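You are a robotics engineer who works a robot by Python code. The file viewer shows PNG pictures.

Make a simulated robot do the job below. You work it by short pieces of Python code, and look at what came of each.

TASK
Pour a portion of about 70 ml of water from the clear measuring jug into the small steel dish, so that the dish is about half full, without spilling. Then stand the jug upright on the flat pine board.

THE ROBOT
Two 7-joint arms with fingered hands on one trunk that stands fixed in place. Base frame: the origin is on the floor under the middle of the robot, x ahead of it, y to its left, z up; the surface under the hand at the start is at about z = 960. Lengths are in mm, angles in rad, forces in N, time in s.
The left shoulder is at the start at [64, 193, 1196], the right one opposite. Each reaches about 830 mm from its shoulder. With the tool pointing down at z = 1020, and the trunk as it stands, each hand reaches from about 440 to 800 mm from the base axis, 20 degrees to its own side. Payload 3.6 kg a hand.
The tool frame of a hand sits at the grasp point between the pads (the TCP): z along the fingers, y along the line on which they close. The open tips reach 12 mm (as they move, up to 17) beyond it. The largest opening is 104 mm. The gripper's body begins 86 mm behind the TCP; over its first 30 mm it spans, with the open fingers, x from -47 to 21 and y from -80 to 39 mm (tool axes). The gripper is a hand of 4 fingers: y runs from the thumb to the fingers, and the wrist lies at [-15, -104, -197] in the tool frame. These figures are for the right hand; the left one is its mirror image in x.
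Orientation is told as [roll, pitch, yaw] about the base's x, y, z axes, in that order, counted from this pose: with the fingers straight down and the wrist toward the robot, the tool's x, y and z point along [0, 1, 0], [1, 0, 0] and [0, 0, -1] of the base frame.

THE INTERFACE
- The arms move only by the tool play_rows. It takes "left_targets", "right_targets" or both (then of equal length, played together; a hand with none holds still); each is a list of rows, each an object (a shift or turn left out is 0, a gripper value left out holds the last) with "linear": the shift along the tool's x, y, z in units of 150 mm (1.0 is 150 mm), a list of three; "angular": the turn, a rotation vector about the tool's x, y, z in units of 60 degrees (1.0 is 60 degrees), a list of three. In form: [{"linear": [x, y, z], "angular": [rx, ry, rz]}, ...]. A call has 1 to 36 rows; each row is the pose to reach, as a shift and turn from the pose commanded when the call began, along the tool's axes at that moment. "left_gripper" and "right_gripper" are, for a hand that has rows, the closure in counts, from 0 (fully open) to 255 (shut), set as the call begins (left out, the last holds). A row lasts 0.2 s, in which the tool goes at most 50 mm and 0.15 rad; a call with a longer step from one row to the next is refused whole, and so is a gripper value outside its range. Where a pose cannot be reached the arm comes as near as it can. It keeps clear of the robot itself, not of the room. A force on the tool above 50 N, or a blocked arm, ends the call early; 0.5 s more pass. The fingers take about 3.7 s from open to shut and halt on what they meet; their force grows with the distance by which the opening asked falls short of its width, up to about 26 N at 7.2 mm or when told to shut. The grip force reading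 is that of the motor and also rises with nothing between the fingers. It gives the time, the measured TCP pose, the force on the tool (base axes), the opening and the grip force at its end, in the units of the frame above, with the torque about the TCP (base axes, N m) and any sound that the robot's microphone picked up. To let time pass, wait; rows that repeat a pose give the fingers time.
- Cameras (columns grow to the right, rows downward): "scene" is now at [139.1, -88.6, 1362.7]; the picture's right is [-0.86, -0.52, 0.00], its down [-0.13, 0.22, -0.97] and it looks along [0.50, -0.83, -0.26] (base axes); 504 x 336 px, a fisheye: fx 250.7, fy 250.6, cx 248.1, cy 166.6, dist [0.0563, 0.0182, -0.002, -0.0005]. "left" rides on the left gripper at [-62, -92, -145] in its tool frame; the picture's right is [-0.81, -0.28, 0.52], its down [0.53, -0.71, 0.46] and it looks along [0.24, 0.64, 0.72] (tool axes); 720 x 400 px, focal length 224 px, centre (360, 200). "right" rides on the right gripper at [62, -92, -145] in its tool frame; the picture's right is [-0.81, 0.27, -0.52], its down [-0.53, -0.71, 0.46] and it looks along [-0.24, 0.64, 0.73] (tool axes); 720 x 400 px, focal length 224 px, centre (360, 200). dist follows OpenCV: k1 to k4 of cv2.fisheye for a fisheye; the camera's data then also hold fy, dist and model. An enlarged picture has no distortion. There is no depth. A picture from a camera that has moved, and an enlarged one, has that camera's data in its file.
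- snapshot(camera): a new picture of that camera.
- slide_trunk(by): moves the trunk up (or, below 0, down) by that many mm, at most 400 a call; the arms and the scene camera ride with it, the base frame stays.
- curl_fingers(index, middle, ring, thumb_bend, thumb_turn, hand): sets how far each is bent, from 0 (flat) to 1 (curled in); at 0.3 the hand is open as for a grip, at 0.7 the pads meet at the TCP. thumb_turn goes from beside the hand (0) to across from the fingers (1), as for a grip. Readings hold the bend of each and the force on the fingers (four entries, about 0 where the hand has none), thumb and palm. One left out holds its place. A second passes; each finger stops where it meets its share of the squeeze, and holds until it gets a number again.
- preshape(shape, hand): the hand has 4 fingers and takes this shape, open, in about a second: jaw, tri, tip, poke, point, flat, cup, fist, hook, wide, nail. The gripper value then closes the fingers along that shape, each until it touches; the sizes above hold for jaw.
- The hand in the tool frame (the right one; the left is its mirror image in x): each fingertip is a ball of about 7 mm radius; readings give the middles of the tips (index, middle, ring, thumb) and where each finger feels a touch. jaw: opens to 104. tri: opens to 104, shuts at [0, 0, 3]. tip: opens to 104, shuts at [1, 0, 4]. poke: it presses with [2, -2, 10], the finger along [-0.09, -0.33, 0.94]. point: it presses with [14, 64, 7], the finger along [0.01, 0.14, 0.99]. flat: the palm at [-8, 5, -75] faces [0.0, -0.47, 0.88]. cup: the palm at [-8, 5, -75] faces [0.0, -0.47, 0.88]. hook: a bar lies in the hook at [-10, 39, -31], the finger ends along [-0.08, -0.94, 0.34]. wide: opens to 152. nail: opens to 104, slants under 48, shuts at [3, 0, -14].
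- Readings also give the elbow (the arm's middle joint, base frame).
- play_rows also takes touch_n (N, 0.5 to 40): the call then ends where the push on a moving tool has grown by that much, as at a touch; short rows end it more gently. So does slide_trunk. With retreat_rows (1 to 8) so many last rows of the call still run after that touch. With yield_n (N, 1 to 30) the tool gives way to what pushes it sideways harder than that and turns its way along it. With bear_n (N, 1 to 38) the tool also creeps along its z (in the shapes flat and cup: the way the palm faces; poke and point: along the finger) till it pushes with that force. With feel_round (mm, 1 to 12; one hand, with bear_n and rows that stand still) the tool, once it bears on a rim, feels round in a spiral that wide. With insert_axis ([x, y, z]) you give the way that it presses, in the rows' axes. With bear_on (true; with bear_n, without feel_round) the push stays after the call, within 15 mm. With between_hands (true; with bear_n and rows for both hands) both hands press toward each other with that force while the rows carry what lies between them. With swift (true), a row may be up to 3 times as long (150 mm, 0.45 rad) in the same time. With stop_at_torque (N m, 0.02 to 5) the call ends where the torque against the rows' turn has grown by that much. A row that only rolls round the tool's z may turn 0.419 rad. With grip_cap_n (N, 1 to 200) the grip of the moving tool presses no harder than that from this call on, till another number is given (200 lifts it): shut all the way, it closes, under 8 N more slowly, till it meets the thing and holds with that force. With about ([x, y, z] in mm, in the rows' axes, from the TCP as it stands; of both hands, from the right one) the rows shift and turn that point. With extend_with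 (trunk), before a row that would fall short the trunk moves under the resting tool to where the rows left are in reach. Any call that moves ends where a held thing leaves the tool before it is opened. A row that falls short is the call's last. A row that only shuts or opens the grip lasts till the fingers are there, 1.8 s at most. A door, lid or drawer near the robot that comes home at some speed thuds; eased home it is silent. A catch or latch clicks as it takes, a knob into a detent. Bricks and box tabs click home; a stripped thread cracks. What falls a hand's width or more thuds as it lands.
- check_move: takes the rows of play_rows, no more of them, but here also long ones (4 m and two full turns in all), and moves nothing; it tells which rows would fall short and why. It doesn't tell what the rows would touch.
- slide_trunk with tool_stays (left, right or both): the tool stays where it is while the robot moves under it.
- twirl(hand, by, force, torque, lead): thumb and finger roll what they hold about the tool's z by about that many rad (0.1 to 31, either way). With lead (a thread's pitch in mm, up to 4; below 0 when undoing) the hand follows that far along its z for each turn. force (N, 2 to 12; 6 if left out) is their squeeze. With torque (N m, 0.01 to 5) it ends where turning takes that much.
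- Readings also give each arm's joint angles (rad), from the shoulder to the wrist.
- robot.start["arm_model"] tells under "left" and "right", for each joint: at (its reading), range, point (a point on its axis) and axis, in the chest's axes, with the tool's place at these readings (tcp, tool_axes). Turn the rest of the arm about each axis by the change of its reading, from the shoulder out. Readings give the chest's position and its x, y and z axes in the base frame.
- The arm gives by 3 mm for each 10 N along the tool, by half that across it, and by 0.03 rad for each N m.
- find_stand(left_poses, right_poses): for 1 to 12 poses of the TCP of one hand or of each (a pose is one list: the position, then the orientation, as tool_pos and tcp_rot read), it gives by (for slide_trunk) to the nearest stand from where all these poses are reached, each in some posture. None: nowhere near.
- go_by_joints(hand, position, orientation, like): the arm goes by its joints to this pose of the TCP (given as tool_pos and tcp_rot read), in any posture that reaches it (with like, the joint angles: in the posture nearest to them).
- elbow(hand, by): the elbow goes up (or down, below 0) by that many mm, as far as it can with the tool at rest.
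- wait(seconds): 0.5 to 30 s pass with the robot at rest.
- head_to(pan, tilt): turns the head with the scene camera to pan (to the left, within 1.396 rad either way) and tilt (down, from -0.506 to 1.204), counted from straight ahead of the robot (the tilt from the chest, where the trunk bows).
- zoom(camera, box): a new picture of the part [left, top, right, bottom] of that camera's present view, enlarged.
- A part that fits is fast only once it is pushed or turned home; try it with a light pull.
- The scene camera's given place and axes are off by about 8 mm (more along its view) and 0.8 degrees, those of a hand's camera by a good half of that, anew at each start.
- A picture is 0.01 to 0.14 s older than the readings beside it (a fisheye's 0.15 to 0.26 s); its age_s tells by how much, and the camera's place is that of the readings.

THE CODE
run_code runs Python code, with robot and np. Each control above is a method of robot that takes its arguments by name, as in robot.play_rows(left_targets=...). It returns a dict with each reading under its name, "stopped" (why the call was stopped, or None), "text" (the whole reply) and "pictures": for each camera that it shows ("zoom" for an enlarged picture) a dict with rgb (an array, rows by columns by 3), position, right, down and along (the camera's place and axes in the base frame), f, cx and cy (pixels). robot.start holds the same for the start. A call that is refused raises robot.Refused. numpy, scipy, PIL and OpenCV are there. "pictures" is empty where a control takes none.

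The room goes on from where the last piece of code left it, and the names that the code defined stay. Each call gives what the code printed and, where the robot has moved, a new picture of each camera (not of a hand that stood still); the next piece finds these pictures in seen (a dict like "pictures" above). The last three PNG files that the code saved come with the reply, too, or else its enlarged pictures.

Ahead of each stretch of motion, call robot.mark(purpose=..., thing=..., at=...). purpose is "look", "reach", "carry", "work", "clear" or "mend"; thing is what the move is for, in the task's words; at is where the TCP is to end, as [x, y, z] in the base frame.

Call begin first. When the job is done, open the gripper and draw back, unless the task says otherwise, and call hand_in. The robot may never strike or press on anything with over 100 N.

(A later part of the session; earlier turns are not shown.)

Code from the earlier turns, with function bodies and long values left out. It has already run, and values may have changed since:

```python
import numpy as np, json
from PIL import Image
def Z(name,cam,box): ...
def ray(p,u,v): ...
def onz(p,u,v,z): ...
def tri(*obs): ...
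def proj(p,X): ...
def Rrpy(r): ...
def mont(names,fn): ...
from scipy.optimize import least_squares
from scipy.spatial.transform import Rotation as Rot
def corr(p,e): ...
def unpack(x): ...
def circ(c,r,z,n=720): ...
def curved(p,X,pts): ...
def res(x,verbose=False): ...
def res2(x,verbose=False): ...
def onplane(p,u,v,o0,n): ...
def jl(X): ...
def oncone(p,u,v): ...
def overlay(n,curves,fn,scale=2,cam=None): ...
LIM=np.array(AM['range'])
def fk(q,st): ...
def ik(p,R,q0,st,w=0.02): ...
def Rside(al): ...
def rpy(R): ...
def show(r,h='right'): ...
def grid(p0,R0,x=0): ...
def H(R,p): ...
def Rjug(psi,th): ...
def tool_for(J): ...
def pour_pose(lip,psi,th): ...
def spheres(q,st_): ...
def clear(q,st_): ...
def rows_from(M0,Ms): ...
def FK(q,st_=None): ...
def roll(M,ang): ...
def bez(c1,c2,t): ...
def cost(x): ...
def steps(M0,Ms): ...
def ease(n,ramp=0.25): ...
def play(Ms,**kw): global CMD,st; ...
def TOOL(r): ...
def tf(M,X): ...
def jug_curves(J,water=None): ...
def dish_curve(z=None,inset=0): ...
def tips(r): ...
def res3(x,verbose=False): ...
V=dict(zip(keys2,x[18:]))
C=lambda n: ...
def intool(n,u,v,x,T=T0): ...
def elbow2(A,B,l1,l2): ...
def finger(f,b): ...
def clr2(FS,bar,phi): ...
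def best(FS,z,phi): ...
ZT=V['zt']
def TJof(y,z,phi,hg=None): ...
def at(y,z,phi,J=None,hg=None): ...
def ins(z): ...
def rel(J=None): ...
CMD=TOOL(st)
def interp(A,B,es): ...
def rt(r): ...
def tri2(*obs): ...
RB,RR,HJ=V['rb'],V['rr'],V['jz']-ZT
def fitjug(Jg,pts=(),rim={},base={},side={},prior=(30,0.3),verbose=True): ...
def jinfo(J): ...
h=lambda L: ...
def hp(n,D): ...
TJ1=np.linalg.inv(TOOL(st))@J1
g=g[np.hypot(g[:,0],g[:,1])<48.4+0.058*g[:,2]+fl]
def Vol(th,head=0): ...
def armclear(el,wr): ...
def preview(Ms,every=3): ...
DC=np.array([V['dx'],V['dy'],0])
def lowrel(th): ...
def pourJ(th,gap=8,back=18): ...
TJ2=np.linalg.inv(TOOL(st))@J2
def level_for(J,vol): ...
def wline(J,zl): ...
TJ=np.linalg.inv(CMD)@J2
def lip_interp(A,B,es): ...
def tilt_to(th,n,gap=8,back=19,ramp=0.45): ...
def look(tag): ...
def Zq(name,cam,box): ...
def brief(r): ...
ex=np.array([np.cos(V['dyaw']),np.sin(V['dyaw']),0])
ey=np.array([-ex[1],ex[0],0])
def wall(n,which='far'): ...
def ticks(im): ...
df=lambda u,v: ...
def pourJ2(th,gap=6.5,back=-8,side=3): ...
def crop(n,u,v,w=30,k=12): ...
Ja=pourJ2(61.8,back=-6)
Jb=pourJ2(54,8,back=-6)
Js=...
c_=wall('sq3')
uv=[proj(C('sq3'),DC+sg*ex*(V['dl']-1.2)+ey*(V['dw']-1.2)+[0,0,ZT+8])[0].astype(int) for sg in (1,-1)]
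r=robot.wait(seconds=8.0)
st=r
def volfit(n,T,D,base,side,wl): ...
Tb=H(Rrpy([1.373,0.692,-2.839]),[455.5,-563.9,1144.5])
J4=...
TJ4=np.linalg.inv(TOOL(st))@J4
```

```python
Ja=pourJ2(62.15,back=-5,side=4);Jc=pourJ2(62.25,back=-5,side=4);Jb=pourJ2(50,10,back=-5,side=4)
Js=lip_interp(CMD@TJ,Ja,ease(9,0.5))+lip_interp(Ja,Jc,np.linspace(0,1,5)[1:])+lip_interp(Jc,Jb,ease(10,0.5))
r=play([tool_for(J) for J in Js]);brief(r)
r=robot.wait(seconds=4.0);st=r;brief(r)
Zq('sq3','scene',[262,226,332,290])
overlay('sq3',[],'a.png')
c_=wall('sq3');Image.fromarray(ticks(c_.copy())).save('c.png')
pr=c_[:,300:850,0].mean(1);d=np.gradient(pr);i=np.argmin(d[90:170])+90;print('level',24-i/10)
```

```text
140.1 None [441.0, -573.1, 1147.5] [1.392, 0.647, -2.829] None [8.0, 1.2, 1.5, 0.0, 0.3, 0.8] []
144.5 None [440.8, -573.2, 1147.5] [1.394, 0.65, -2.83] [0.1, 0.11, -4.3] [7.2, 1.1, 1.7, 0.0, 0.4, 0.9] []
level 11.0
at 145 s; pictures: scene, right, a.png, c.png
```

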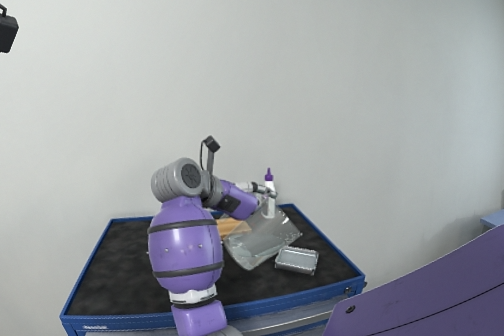

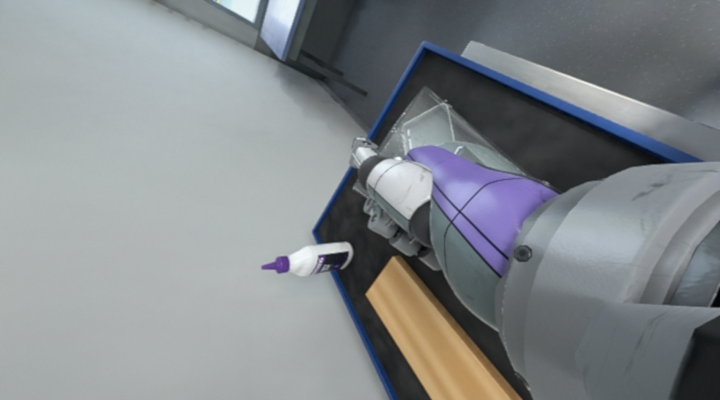

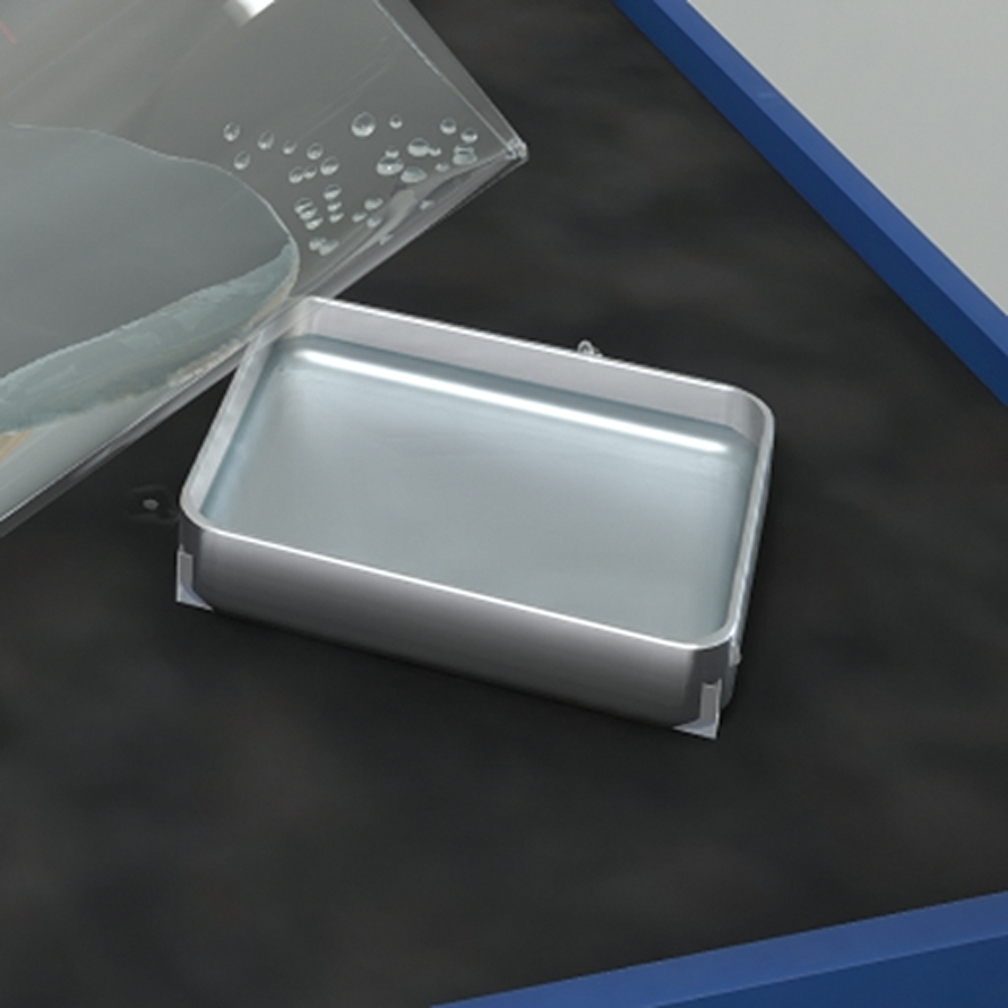

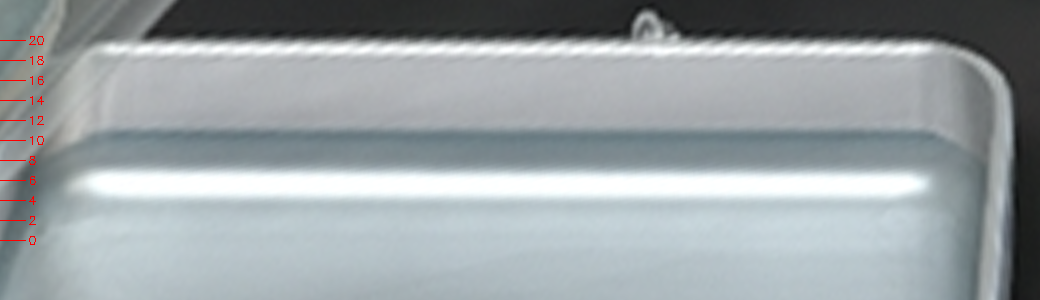

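```python
b1=np.array([V['p1x'],V['p1y']]);b2=np.array([V['p2x'],V['p2y']]);b3=np.array([V['p3x'],V['p3y']]);BC=(b1+b3)/2;ZB=V['pz']
print(BC,np.linalg.norm(b1-b2),np.linalg.norm(b3-b2))
board=np.array([[*b,ZB] for b in (b1,b2,b3,b3+b1-b2,b1)])
TJ=TJ1;PSB=-104
Jt=H(Rjug(PSB,0.5),[*BC,ZB+75]);Jn=CMD@TJ
es=ease(24,0.45);Js=interp(Jn,Jt,es)
for J,e in zip(Js,es):
    J[:2,3]=Jn[:2,3]+(Jt[:2,3]-Jn[:2,3])*(e**1.6);J[2,3]+=12*np.sin(np.pi*e)
path=[tool_for(J) for J in Js];print(steps(CMD,path).max(0));preview(path)
print(robot.check_move(right_targets=rows_from(CMD,path+[tool_for(H(Rjug(PSB,0),[*BC,ZB]))]))['text'])
```

```text
[ 598.239 -609.449] 99.63578533218701 239.81696123528866
[16.322  0.067]
0 [ 441. -574. 1150.] 0.0 [ 1.25  0.17  0.41  1.78  1.93  1.71 -0.61] elbow [ 300. -257. 1003.] wrist [ 448. -364. 1227.] clear 58 juglow 970.5
3 [ 450. -568. 1158.] 0.0 [ 1.23  0.17  0.37  1.79  1.93  1.69 -0.62] elbow [ 298. -256. 1000.] wrist [ 451. -354. 1224.] clear 57 juglow 977.5
6 [ 475. -558. 1172.] 0.0 [ 1.21  0.18  0.31  1.76  1.92  1.63 -0.64] elbow [ 294. -258.  996.] wrist [ 463. -339. 1217.] clear 56 juglow 991.7
9 [ 513. -548. 1184.] 0.0 [ 1.2   0.21  0.23  1.7   1.93  1.52 -0.65] elbow [ 290. -265.  994.] wrist [ 482. -327. 1201.] clear 53 juglow 1009.3
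12 [ 559. -542. 1189.] 0.0 [ 1.19  0.25  0.15  1.59  1.93  1.39 -0.63] elbow [ 287. -276.  995.] wrist [ 505. -325. 1178.] clear 49 juglow 1025.3
15 [ 607. -539. 1185.] 0.0 [ 1.2   0.31  0.08  1.44  1.93  1.25 -0.58] elbow [ 286. -290. 1000.] wrist [ 530. -332. 1150.] clear 36 juglow 1037.7
18 [ 649. -540. 1176.] 0.0 [ 1.23  0.36  0.01  1.28  1.9   1.11 -0.51] elbow [ 289. -303. 1010.] wrist [ 551. -345. 1125.] clear 26 juglow 1046.1
21 [ 674. -542. 1169.] 0.0 [ 1.27  0.39 -0.03  1.15  1.87  1.03 -0.44] elbow [ 293. -310. 1020.] wrist [ 565. -356. 1109.] clear 23 juglow 1050.8
23 [ 679. -543. 1167.] 0.0 [ 1.27  0.39 -0.05  1.12  1.86  1.01 -0.42] elbow [ 294. -312. 1022.] wrist [ 567. -359. 1106.] clear 23 juglow 1051.7
every row is in reach
right fingertips at the last pose, as now bent (base frame): [[625.0, -504.0, 1090.0], [622.0, -505.0, 1073.0], [618.0, -505.0, 1054.0], [615.0, -550.0, 1136.0]]
at 149 s; pictures: scene
```

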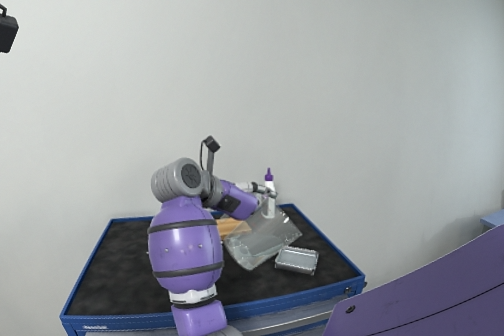

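```python
Jt=H(Rjug(PSB,0.5),[*BC,ZB+90]);Js=interp(Jn,Jt,es)
for J,e in zip(Js,es):
    J[:2,3]=Jn[:2,3]+(Jt[:2,3]-Jn[:2,3])*(e**1.6);J[2,3]+=12*np.sin(np.pi*e)
path=[tool_for(J) for J in Js]
robot.mark(purpose='carry',thing='clear measuring jug',at=[float(a) for a in tool_for(H(Rjug(PSB,0),[*BC,ZB]))[:3,3]])
r=play(path);rt(r)
Zq('s21','scene',[130,145,250,255]);overlay('s21',jug_curves(TOOL(st)@TJ)+[(board,(255,255,0))],'a.png')
Zq('s22','scene',[165,155,245,235]);overlay('s22',[],'b.png')
Zq('r15','right',[375,75,530,190]);overlay('r15',jug_curves(TOOL(st)@TJ),'c.png')
```

```text
stopped None 154.6
right_tool_pos: [679.6, -542.3, 1182.2]
right_tcp_rot: [1.699, -0.211, -2.148]
right_force: [-0.4, -0.3, -4.0]
right_torque: [0.27, -0.34, -0.01]
right_finger_gap: 0.1
right_grip_force: 25.8
right_shape: hook
right_bend: [1.0, 1.0, 1.0, 0.82, 0.13]
right_finger forces: [13.9, 3.9, 4.6, 0.0, 0.0, 0.5]
right_fingertips: [[7.9, -0.4, -64.9], [-9.4, -2.2, -69.6], [-26.3, -4.9, -75.4], [40.2, 51.8, -44.2]]
right_touch: [[13.6, 17.1, -57.5], [-11.3, 1.1, -67.0], [-28.0, -0.4, -72.6], -]
right_joint angles: [1.288, 0.407, -0.061, 1.152, 1.902, 1.028, -0.463]
right_elbow: [296.6, -314.7, 1025.2]
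chest position: [44.4, -0.9, 1205.6]
at 155 s; pictures: scene, right, a.png, b.png, c.png
```

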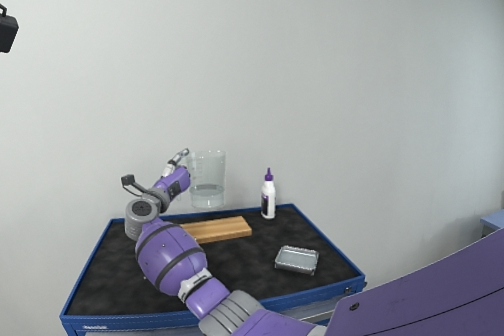

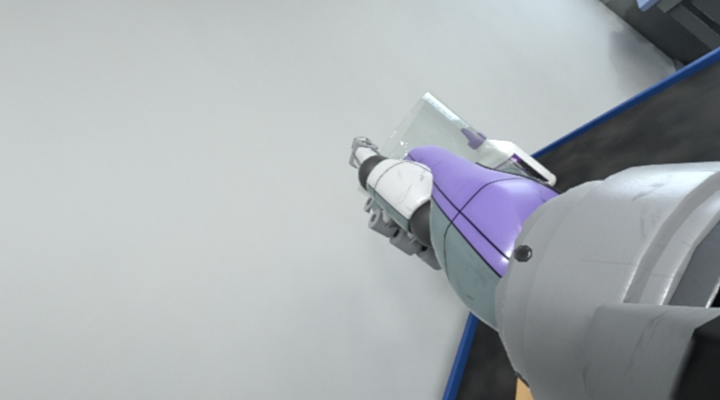

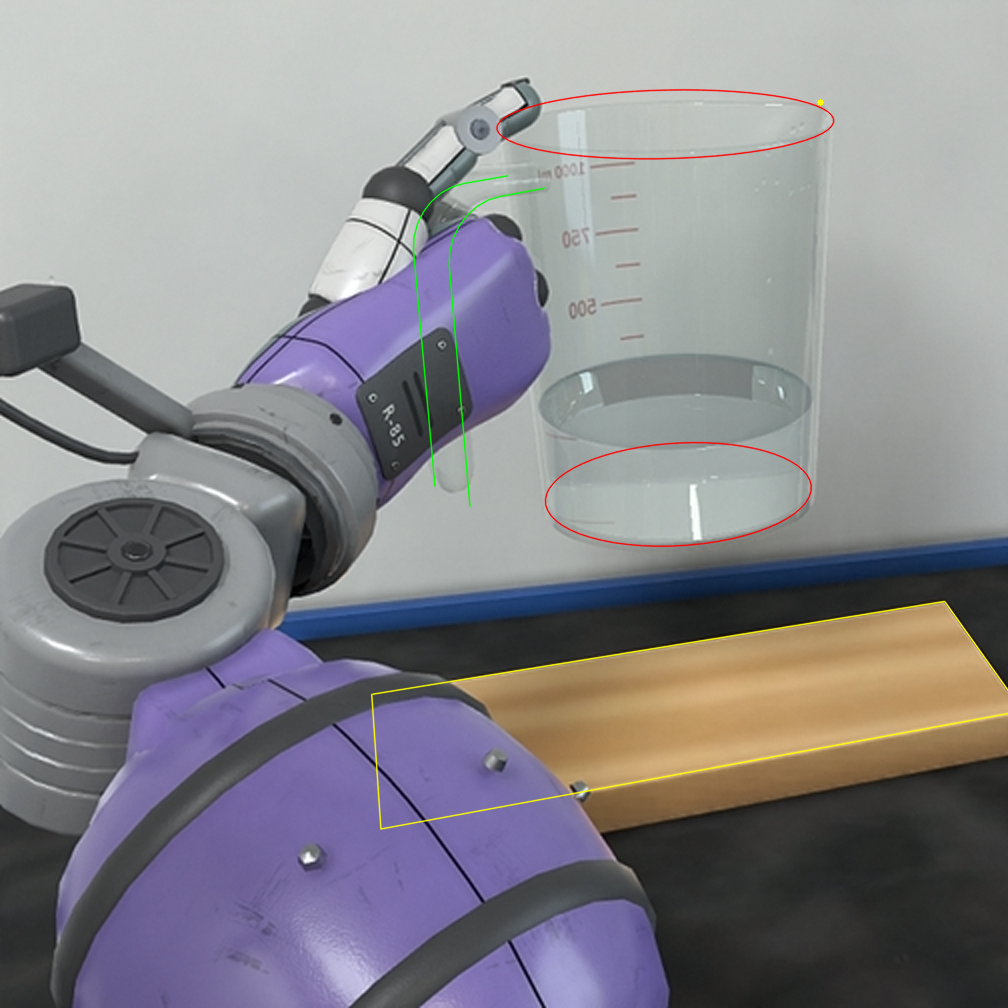

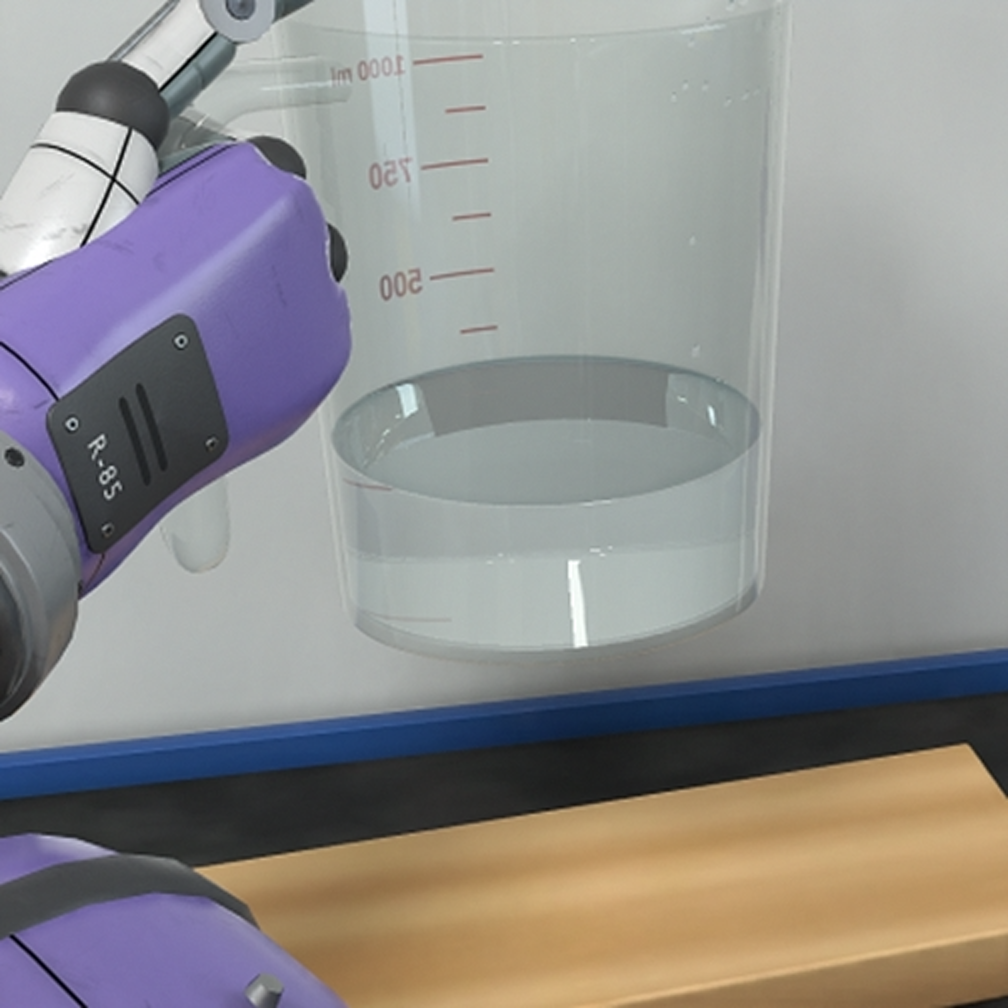

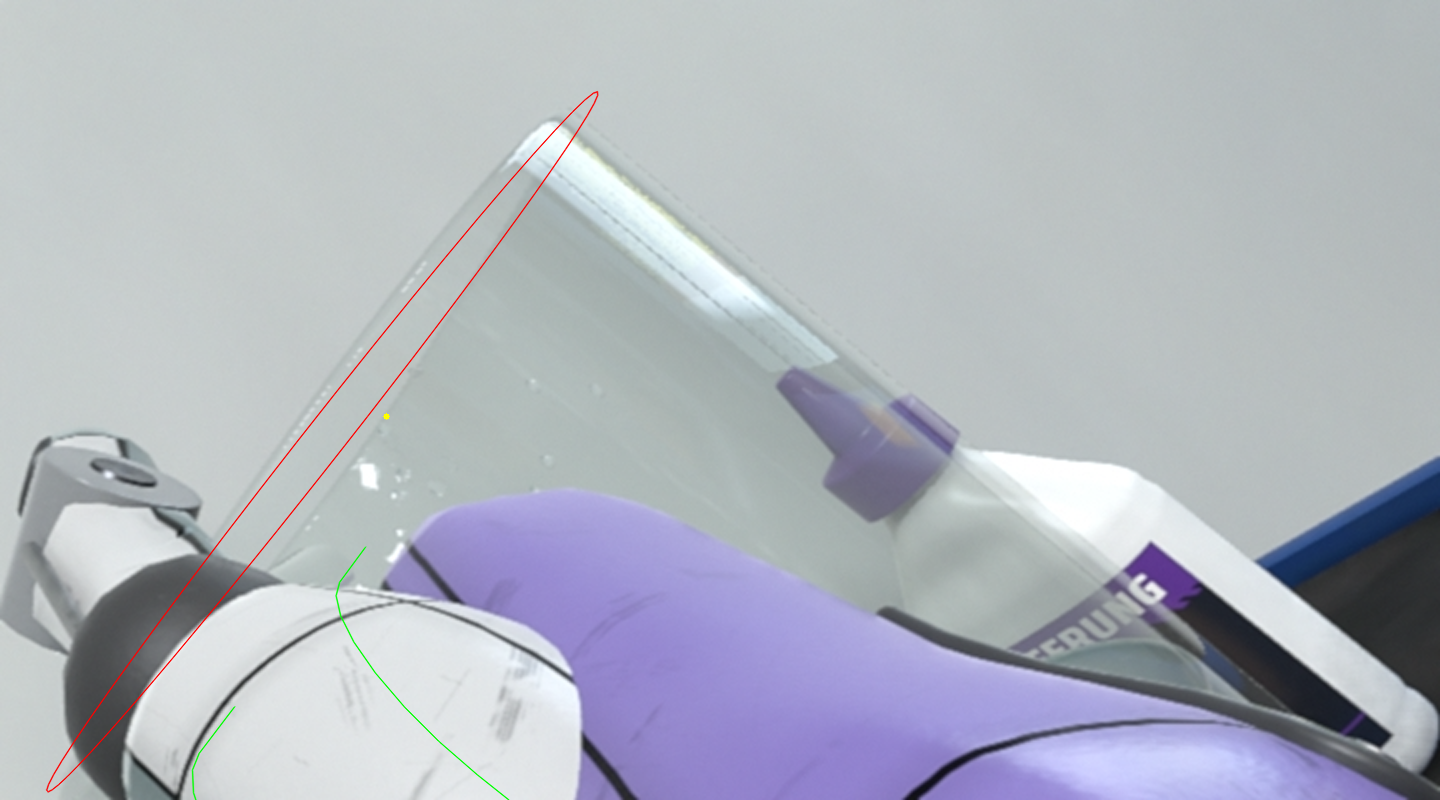

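```python
pts=hp('s22',{'1000a':(412,63),'1000b':(483,56),'875a':(445,111),'875b':(485,107),'750a':(421,168),'750b':(488,160),'625a':(452,218),'625b':(491,215),'500a':(430,278),'500b':(494,270),'htip':(198,556)})
J5=fitjug(TOOL(st)@TJ,pts,rim={'s22':h([(380,32),(520,42),(650,36)]),'r15':h([(415,270),(300,420),(225,522)])},
 base={'s22':h([(345,612),(420,650),(540,660),(650,648),(740,618)])},
 side={'r15':h([(650,183),(800,303),(1000,472)]),'s22':h([(780,280),(770,500),(322,420),(337,560)])},prior=(2,0.1))
jinfo(J5);TJ5=np.linalg.inv(TOOL(st))@J5;print(TJ5);print('bar',tf(TJ5,[[-96,0,110],[-95.3,0,80]]))
wl=h([(331,440),(400,380),(500,358),(600,355),(700,373),(760,420),(700,472),(600,497),(500,504),(400,490)])
for z in (38,39,40,41,42): print(z,np.sqrt((curved(C('s22'),circ(tf(J5,[0,0,z])[0],48.4+.058*z,tf(J5,[0,0,z])[0,2]),wl)**2).mean()).round(2),np.clip(z-g[:,2]+0.5,0,1).sum()/1000)
TJ=np.linalg.inv(CMD)@J5
def ik_el(M,q0_,zel):
    def f(q):
        a_,b_,pp=fk(q,st);return np.r_[(a_-M[:3,3])/10,Rot.from_matrix(b_@M[:3,:3].T).as_rotvec()*30,(pp[3,2]-zel)/30,0.01*(q-q0_)]
    return least_squares(f,q0_,bounds=(LIM[:,0],LIM[:,1])).x
qn=np.array(st['right_joint angles']);MB=tool_for(H(Rjug(PSB,0),[*BC,ZB]))
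for zel in (1100,1140,1180,1220):
    q=qn
    for z in np.linspace(1025,zel,6): q=ik_el(CMD,q,z)
    e0=fk(q,st)[2][3]
    for M in interp(CMD,MB,np.linspace(0.1,1,10)): q,_,_=ik(M[:3,3],M[:3,:3],q,st,0.01)
    pp=fk(q,st)[2];print(zel,e0.round(),q.round(2),pp[3].round(),pp[5].round(),'clear',round(armclear(pp[3],pp[5])-4.4))
```

```text
1000a [ 0.8 -0.2]; 1000b [ 0.  -0.4]; 875a [0.4 0.4]; 875b [-0.5 -0.1]; 750a [-0.6  0.2]; 750b [-0.1 -0.2]; 625a [0.7 1. ]; 625b [-0.4 -1. ]; 500a [-0.6  0.6]; 500b [ 0.1 -0.4]; htip [ 0.8 -4.5]; s22 [-1.1  2.9  4.2]; r15 [-1.5 -2.4 -3.6]; s22 [-0.5 -0.2  0.6  1.5  2.6]; side -0.3; side -0.1; side -0.6; side -0.3; side -0.8; side -1.0; side -0.5; 
jug base [ 595.4 -605.5 1065. ] ZYX [-103.4    2.5   -2.9] ZYZ [-53.7   3.8 -49.6] lip [ 584.4 -682.8 1204.1] lowest 1061.6
[[  -0.28    -0.099    0.955 -129.554]
 [   0.911   -0.341    0.232   72.222]
 [   0.303    0.935    0.186  -53.084]
 [   0.       0.       0.       1.   ]]
bar [[  2.386  10.302 -61.676]
 [-26.452   3.979 -67.048]]
38 5.16 262.2863
39 3.49 270.35209999999995
40 1.97 278.4355
41 1.32 286.5205
42 2.4 294.6271
1100 [ 281. -396. 1100.] [ 1.43  0.68 -0.98  0.91  2.34  1.39  0.1 ] [ 286. -371. 1067.] [ 571. -360. 1018.] clear 6
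1140 [ 283. -409. 1140.] [ 1.6   0.73 -1.38  0.91  2.62  1.48  0.22] [ 294. -381. 1099.] [ 571. -360. 1018.] clear 12
1180 [ 286. -411. 1164.] [ 1.7   0.74 -1.61  0.91  2.77  1.51  0.29] [ 300. -382. 1117.] [ 571. -360. 1018.] clear 12
1220 [ 285. -412. 1165.] [ 1.7   0.74 -1.61  0.91  2.77  1.51  0.29] [ 300. -382. 1117.] [ 571. -360. 1018.] clear 12
at 155 s; pictures: none, as the robot has not moved
```

```python
print('drum top',onplane(C('s21'),135/2,548/2,tf(TOOL(st),[-15,-104,-197])[0],np.array([0.85,-0.52,0])),tf(TOOL(st),[-15,-104,-197]))
r=robot.elbow(hand='right',by=100);st=r;rt(r)
PIV=np.array([-88,0,122.])
def about(p,rv):
    R=Rot.from_rotvec(rv).as_matrix();return H(R,p-R@p)
ax=np.cross(TJ[:3,2],[1,0,0]);dev=np.arcsin(np.linalg.norm(ax));ax/=np.linalg.norm(ax);dth=np.radians(8.0)
TJf=about(tf(TJ,PIV)[0],ax*dth)@TJ
PSB=-106
Jf=H(Rjug(PSB,0),[*BC,ZB]);Mf=Jf@np.linalg.inv(TJf)
axw=-Mf[:3,:3]@ax;lean=np.cross(axw,[0,0,1]);edge=Jf[:3,3]+lean*(RB-1)
print(np.degrees(dev),'lean az',np.degrees(np.arctan2(lean[1],lean[0])),'edge across board',(edge[:2]-BC)@(b1-b2)/np.linalg.norm(b1-b2))
def arc(t,dz=0):
    J=about(edge,axw*t)@Jf;M=Mf.copy();M[:3,3]+=tf(J,PIV)[0]-tf(Jf,PIV)[0]+[0,0,dz];return M
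path=interp(CMD,arc(dth,8),ease(14,0.45));print(steps(CMD,path).max(0))
preview(path+[arc(dth),arc(dth/2),arc(0)],every=4)
print(robot.check_move(right_targets=rows_from(CMD,path+[arc(0)]))['text'])
```

```text
drum top [ 565.529 -363.221 1149.389] [[ 568.391 -358.542 1121.243]]
stopped None 156.5
right_tool_pos: [679.5, -542.5, 1182.2]
right_tcp_rot: [1.699, -0.211, -2.148]
right_force: [-0.2, -0.2, -5.1]
right_torque: [0.26, -0.35, 0.0]
right_finger_gap: 0.1
right_grip_force: 26.0
right_shape: hook
right_bend: [1.0, 1.0, 1.0, 0.82, 0.13]
right_finger forces: [14.4, 3.9, 4.9, 0.0, 0.0, 0.5]
right_fingertips: [[7.9, -0.4, -64.9], [-9.4, -2.2, -69.6], [-26.3, -4.9, -75.4], [40.2, 51.8, -44.2]]
right_touch: [[13.3, 19.2, -57.8], [-10.7, 1.1, -67.1], [-27.8, -0.6, -72.6], -]
right_joint angles: [1.637, 0.831, -1.134, 1.152, 2.623, 1.456, -0.098]
right_elbow: [279.2, -403.7, 1119.8]
chest position: [44.4, -0.9, 1205.5]
17.573202200137782 lean az -87.89608246121877 edge across board 33.262313408543875
[7.24  0.011]
0 [ 679. -543. 1181.] 0.0 [ 1.64  0.82 -1.14  1.14  2.62  1.45 -0.1 ] elbow [ 282. -405. 1122.] wrist [ 567. -359. 1120.] clear 89 juglow 1060.6
4 [ 680. -548. 1163.] 0.0 [ 1.62  0.8  -1.13  1.09  2.62  1.44 -0.05] elbow [ 284. -399. 1116.] wrist [ 571. -361. 1105.] clear 79 juglow 1039.4
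8 [ 681. -556. 1135.] 0.0 [ 1.59  0.76 -1.13  1.01  2.62  1.43  0.02] elbow [ 289. -390. 1107.] wrist [ 576. -365. 1083.] clear 64 juglow 1007.2
12 [ 681. -561. 1117.] 0.0 [ 1.58  0.74 -1.13  0.94  2.62  1.42  0.06] elbow [ 293. -383. 1102.] wrist [ 580. -368. 1069.] clear 55 juglow 986.0
16 [ 681. -543. 1091.] 0.0 [ 1.54  0.7  -1.14  0.94  2.61  1.46  0.1 ] elbow [ 295. -374. 1089.] wrist [ 579. -350. 1042.] clear 33 juglow 959.5
every row is in reach
right fingertips at the last pose, as now bent (base frame): [[628.0, -503.0, 1092.0], [626.0, -502.0, 1074.0], [622.0, -500.0, 1056.0], [614.0, -552.0, 1132.0]]
at 157 s; pictures: scene
```

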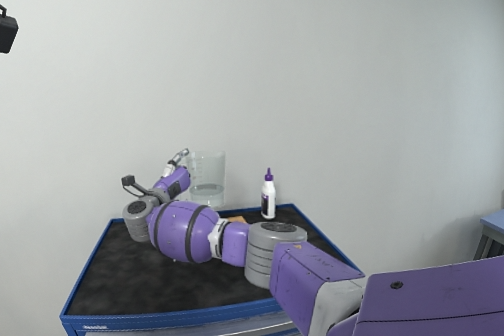

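```python
r=play(path);brief(r)
CM0=CMD.copy()
r=play([arc(dth,z) for z in (6,4,2,0.5,-1,-2.5,-4)],touch_n=1.2);rt(r)
print('expected',arc(dth)[:3,3])
Zq('s23','scene',[130,170,250,280]);overlay('s23',jug_curves(TOOL(st)@TJ5)+[(board,(255,255,0))],'a.png')
Zq('l9','left',[590,0,720,130]);overlay('l9',jug_curves(TOOL(st)@TJ5)+[(board,(255,255,0))],'b.png')
```

```text
159.7 None [681.7, -562.0, 1116.5] [1.674, -0.134, -2.189] None [14.3, 4.0, 4.8, 0.0, 0.0, 0.5] []
stopped stopped in row 7 (right hand): the force on the tool changed by as much as was asked; the commanded pose now lies on the row's line, as far along as the tool got 161.6
right_tool_pos: [682.7, -559.4, 1105.0]
right_tcp_rot: [1.676, -0.139, -2.191]
right_force: [0.0, -0.2, -3.5]
right_torque: [0.13, -0.29, 0.0]
right_finger_gap: 0.1
right_grip_force: 25.8
right_shape: hook
right_bend: [1.0, 1.0, 1.0, 0.82, 0.13]
right_finger forces: [11.6, 3.5, 3.3, 0.1, 0.1, 0.6]
right_fingertips: [[7.9, -0.4, -64.9], [-9.4, -2.2, -69.6], [-26.3, -4.9, -75.4], [40.2, 51.8, -44.2]]
right_touch: [[12.6, 17.7, -58.0], [-10.6, 0.7, -66.9], [-26.8, -3.5, -58.0], -]
right_joint angles: [1.473, 0.688, -0.913, 0.929, 2.468, 1.372, 0.017]
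right_elbow: [294.1, -372.4, 1078.3]
chest position: [46.4, -0.6, 1206.2]
stopped in row 7 (right hand): the force on the tool changed by as much as was asked; the commanded pose now lies on the row's line, as far along as the tool got
expected [ 681.41  -561.365 1108.28 ]
at 162 s; pictures: scene, right, a.png, b.png
```

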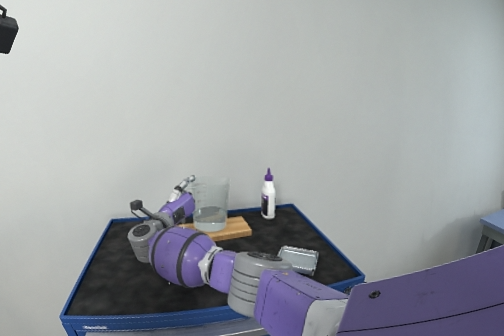

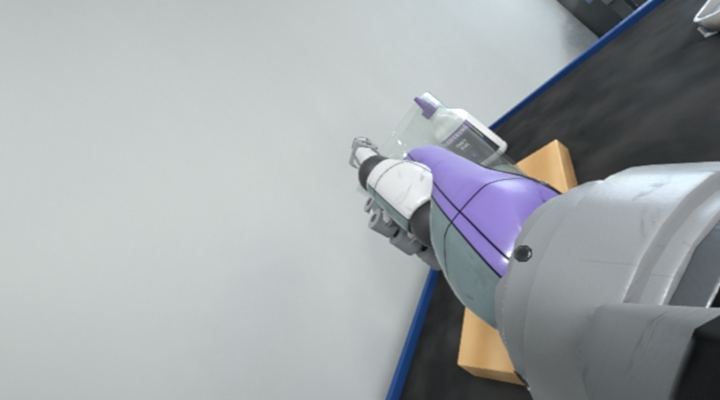

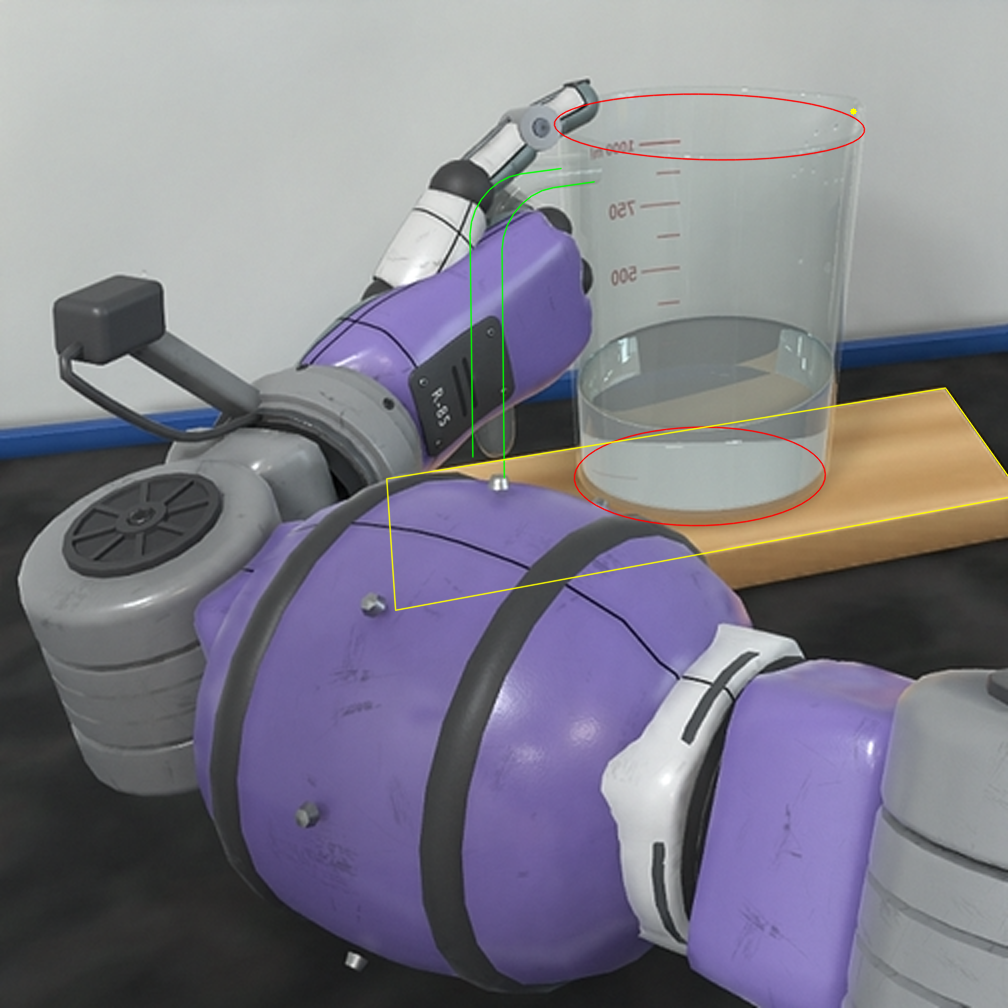

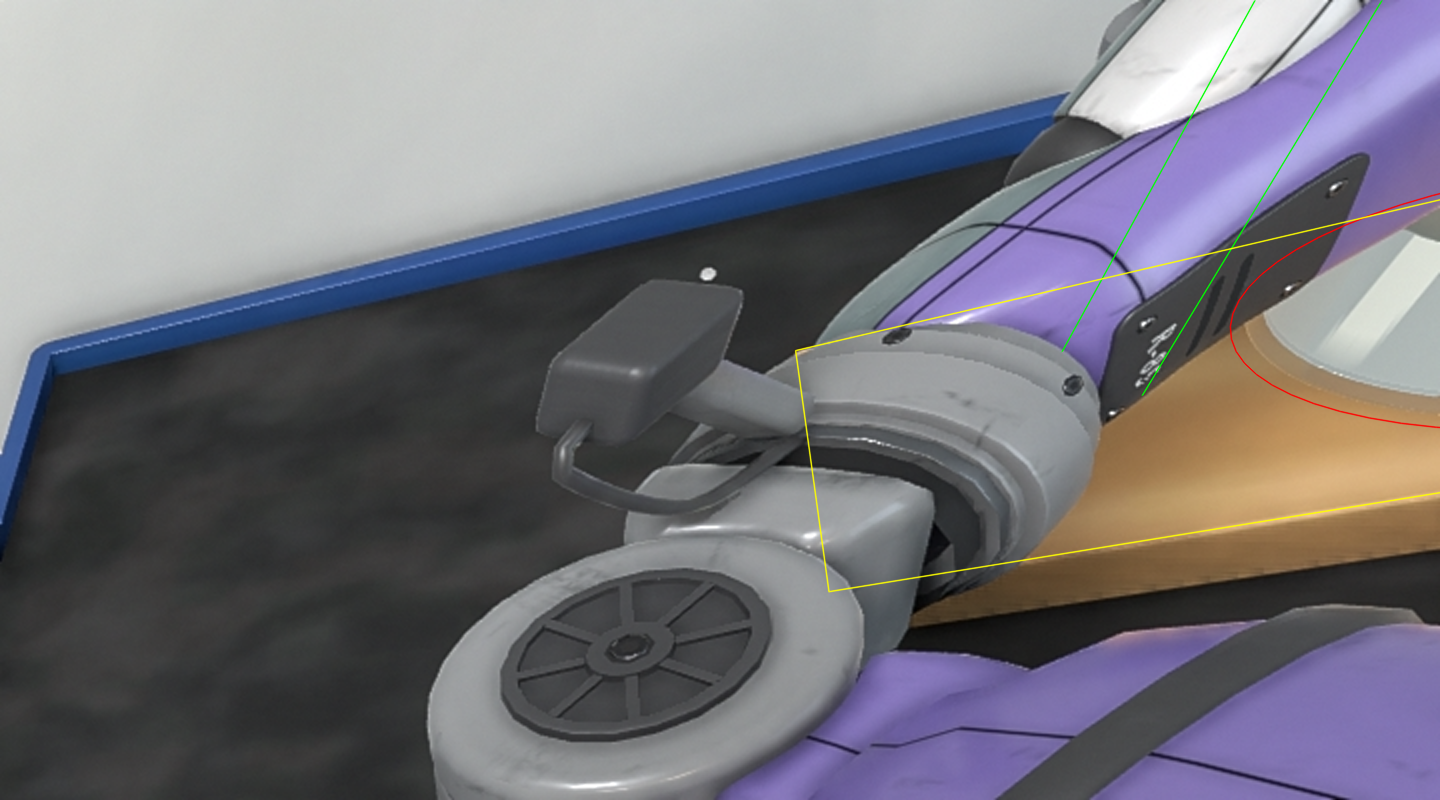

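```python
r=robot.elbow(hand='right',by=45);st=r;rt(r)
def wclear(r): return round(armclear(np.array(r['right_elbow']),tf(TOOL(r),[-15,-104,-197])[0])-4.4)
print('clear',wclear(st))
pts=hp('s23',{'1000a':(638,143),'1000b':(680,141),'875a':(656,173),'875b':(680,172),'750a':(640,206),'750b':(680,204),'625a':(657,236),'625b':(680,235),'500a':(641,271),'500b':(680,268),'htip':(496,447)})
T6=H(Rrpy([1.676,-0.139,-2.191]),[682.7,-559.4,1105.0])
J6=fitjug(T6@TJ5,pts,rim={'s23':h([(700,87),(640,90),(770,91)])},base={'s23':h([(700,522),(780,513),(820,492)]),'l9':h([(1245,332),(1300,385),(1400,409)])},side={'s23':h([(852,200),(838,360),(573,400)])},prior=(1.5,0.06));jinfo(J6)
TJ6=np.linalg.inv(T6)@J6;print(TJ6);print('bar',tf(TJ6,[[-96,0,110],[-95.3,0,80]]))
```

```text
stopped None 162.8
right_tool_pos: [681.7, -560.5, 1107.7]
right_tcp_rot: [1.673, -0.132, -2.191]
right_force: [0.6, 0.6, -2.9]
right_torque: [0.15, -0.3, -0.03]
right_finger_gap: 0.1
right_grip_force: 26.1
right_shape: hook
right_bend: [1.0, 1.0, 1.0, 0.82, 0.13]
right_finger forces: [11.3, 3.6, 3.5, 0.0, 0.0, 0.6]
right_fingertips: [[7.9, -0.4, -64.9], [-9.4, -2.2, -69.6], [-26.3, -4.9, -75.4], [40.2, 51.8, -44.2]]
right_touch: [[13.1, 18.2, -58.0], [-11.3, 0.9, -67.4], [-27.4, -2.7, -58.5], -]
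right_joint angles: [1.698, 0.759, -1.445, 0.932, 2.822, 1.466, 0.192]
right_elbow: [298.8, -386.9, 1123.6]
chest position: [46.3, -0.6, 1206.4]
clear 53
1000a [0.1 0.8]; 1000b [ 0.  -0.3]; 875a [0.  0.2]; 875b [-0.5 -0.6]; 750a [-0.6  0.5]; 750b [-0.1 -0.9]; 625a [0.2 0.8]; 625b [-0.2 -0.6]; 500a [-0.   0.8]; 500b [ 0.2 -0.5]; htip [-2.2 -0.6]; s23 [-0.9 -0.6 -1.5]; s23 [1.3 2.9 2.2]; l9 [-1.7  0.4 -1. ]; side -1.1; side -1.5; side -0.9; 
jug base [ 598.5 -613.6  984.3] ZYX [-106.4    4.9   -2.6] ZYZ [-78.7   5.5 -27.6] lip [ 581.  -695.6 1120. ] lowest 979.4
[[  -0.248   -0.098    0.964 -127.785]
 [   0.921   -0.333    0.203   75.46 ]
 [   0.302    0.938    0.173  -50.719]
 [   0.       0.       0.       1.   ]]
bar [[  2.06    9.451 -60.676]
 [-27.027   3.996 -65.644]]
at 163 s; pictures: scene
```

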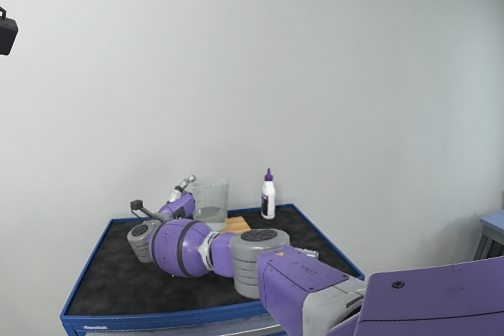

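```python
CMD=TOOL(st)
axw=np.cross([0,0,1],J6[:3,2]);tl=np.arcsin(np.linalg.norm(axw));axw/=np.linalg.norm(axw)
B=tf(J6,circ((0,0),RB-1,0));edge=B[np.argmin(B[:,2])]
path=[]
for e in ease(8,0.4):
    J=about(edge,-axw*tl*e*1.08)@J6;M=CMD.copy();M[:3,3]+=tf(J,PIV)[0]-tf(J6,PIV)[0];path.append(M)
Jf=about(edge,-axw*tl)@J6;jinfo(Jf);print(path[-1][:3,3])
r=play(path,touch_n=4.0);rt(r)
r=robot.wait(seconds=0.5);st=r;brief(r);print('clear',wclear(st))
Zq('s24','scene',[160,170,250,250]);overlay('s24',jug_curves(Jf)+[(board,(255,255,0))],'a.png')
Zq('l9','left',[590,0,720,130]);overlay('l9',jug_curves(Jf)+[(board,(255,255,0))],'b.png')
Zq('r16','right',[375,75,530,190]);overlay('r16',jug_curves(Jf)+[(board,(255,255,0))],'c.png')
```

```text
solution.py:74: UserWarning: Gimbal lock detected. Setting third angle to zero since it is not possible to uniquely determine all angles.

jug base [ 598.4 -613.4  979.5] ZYX [-106.3    0.     0. ] ZYZ [-106.3    0.     0. ] lip [ 578.3 -682.1 1122. ] lowest 979.5
[ 679.085 -547.433 1094.878]
stopped None 164.9
right_tool_pos: [677.4, -547.0, 1093.5]
right_tcp_rot: [1.67, -0.141, -2.194]
right_force: [0.0, 1.7, -0.5]
right_torque: [-0.05, -0.06, -0.05]
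right_finger_gap: 0.1
right_grip_force: 25.7
right_shape: hook
right_bend: [1.0, 1.0, 1.0, 0.81, 0.13]
right_finger forces: [5.1, 1.2, 2.3, 0.0, 1.9, 0.4]
right_fingertips: [[7.9, -0.4, -64.9], [-9.4, -2.2, -69.6], [-26.3, -4.9, -75.4], [40.2, 51.8, -44.2]]
right_touch: [[13.0, 16.5, -59.5], [-9.8, 2.3, -65.8], [-26.8, -0.4, -56.1], [27.4, 21.0, -61.2]]
right_joint angles: [1.534, 0.721, -1.141, 0.958, 2.613, 1.461, 0.096]
right_elbow: [292.2, -375.2, 1091.5]
chest position: [45.8, -0.5, 1206.2]
165.4 None [677.3, -546.7, 1093.2] [1.67, -0.141, -2.192] [0.01, 0.43, -0.82] [4.8, 1.3, 2.3, 0.0, 0.0, 0.5] []
clear 30
at 165 s; pictures: scene, right, a.png, b.png, c.png
```

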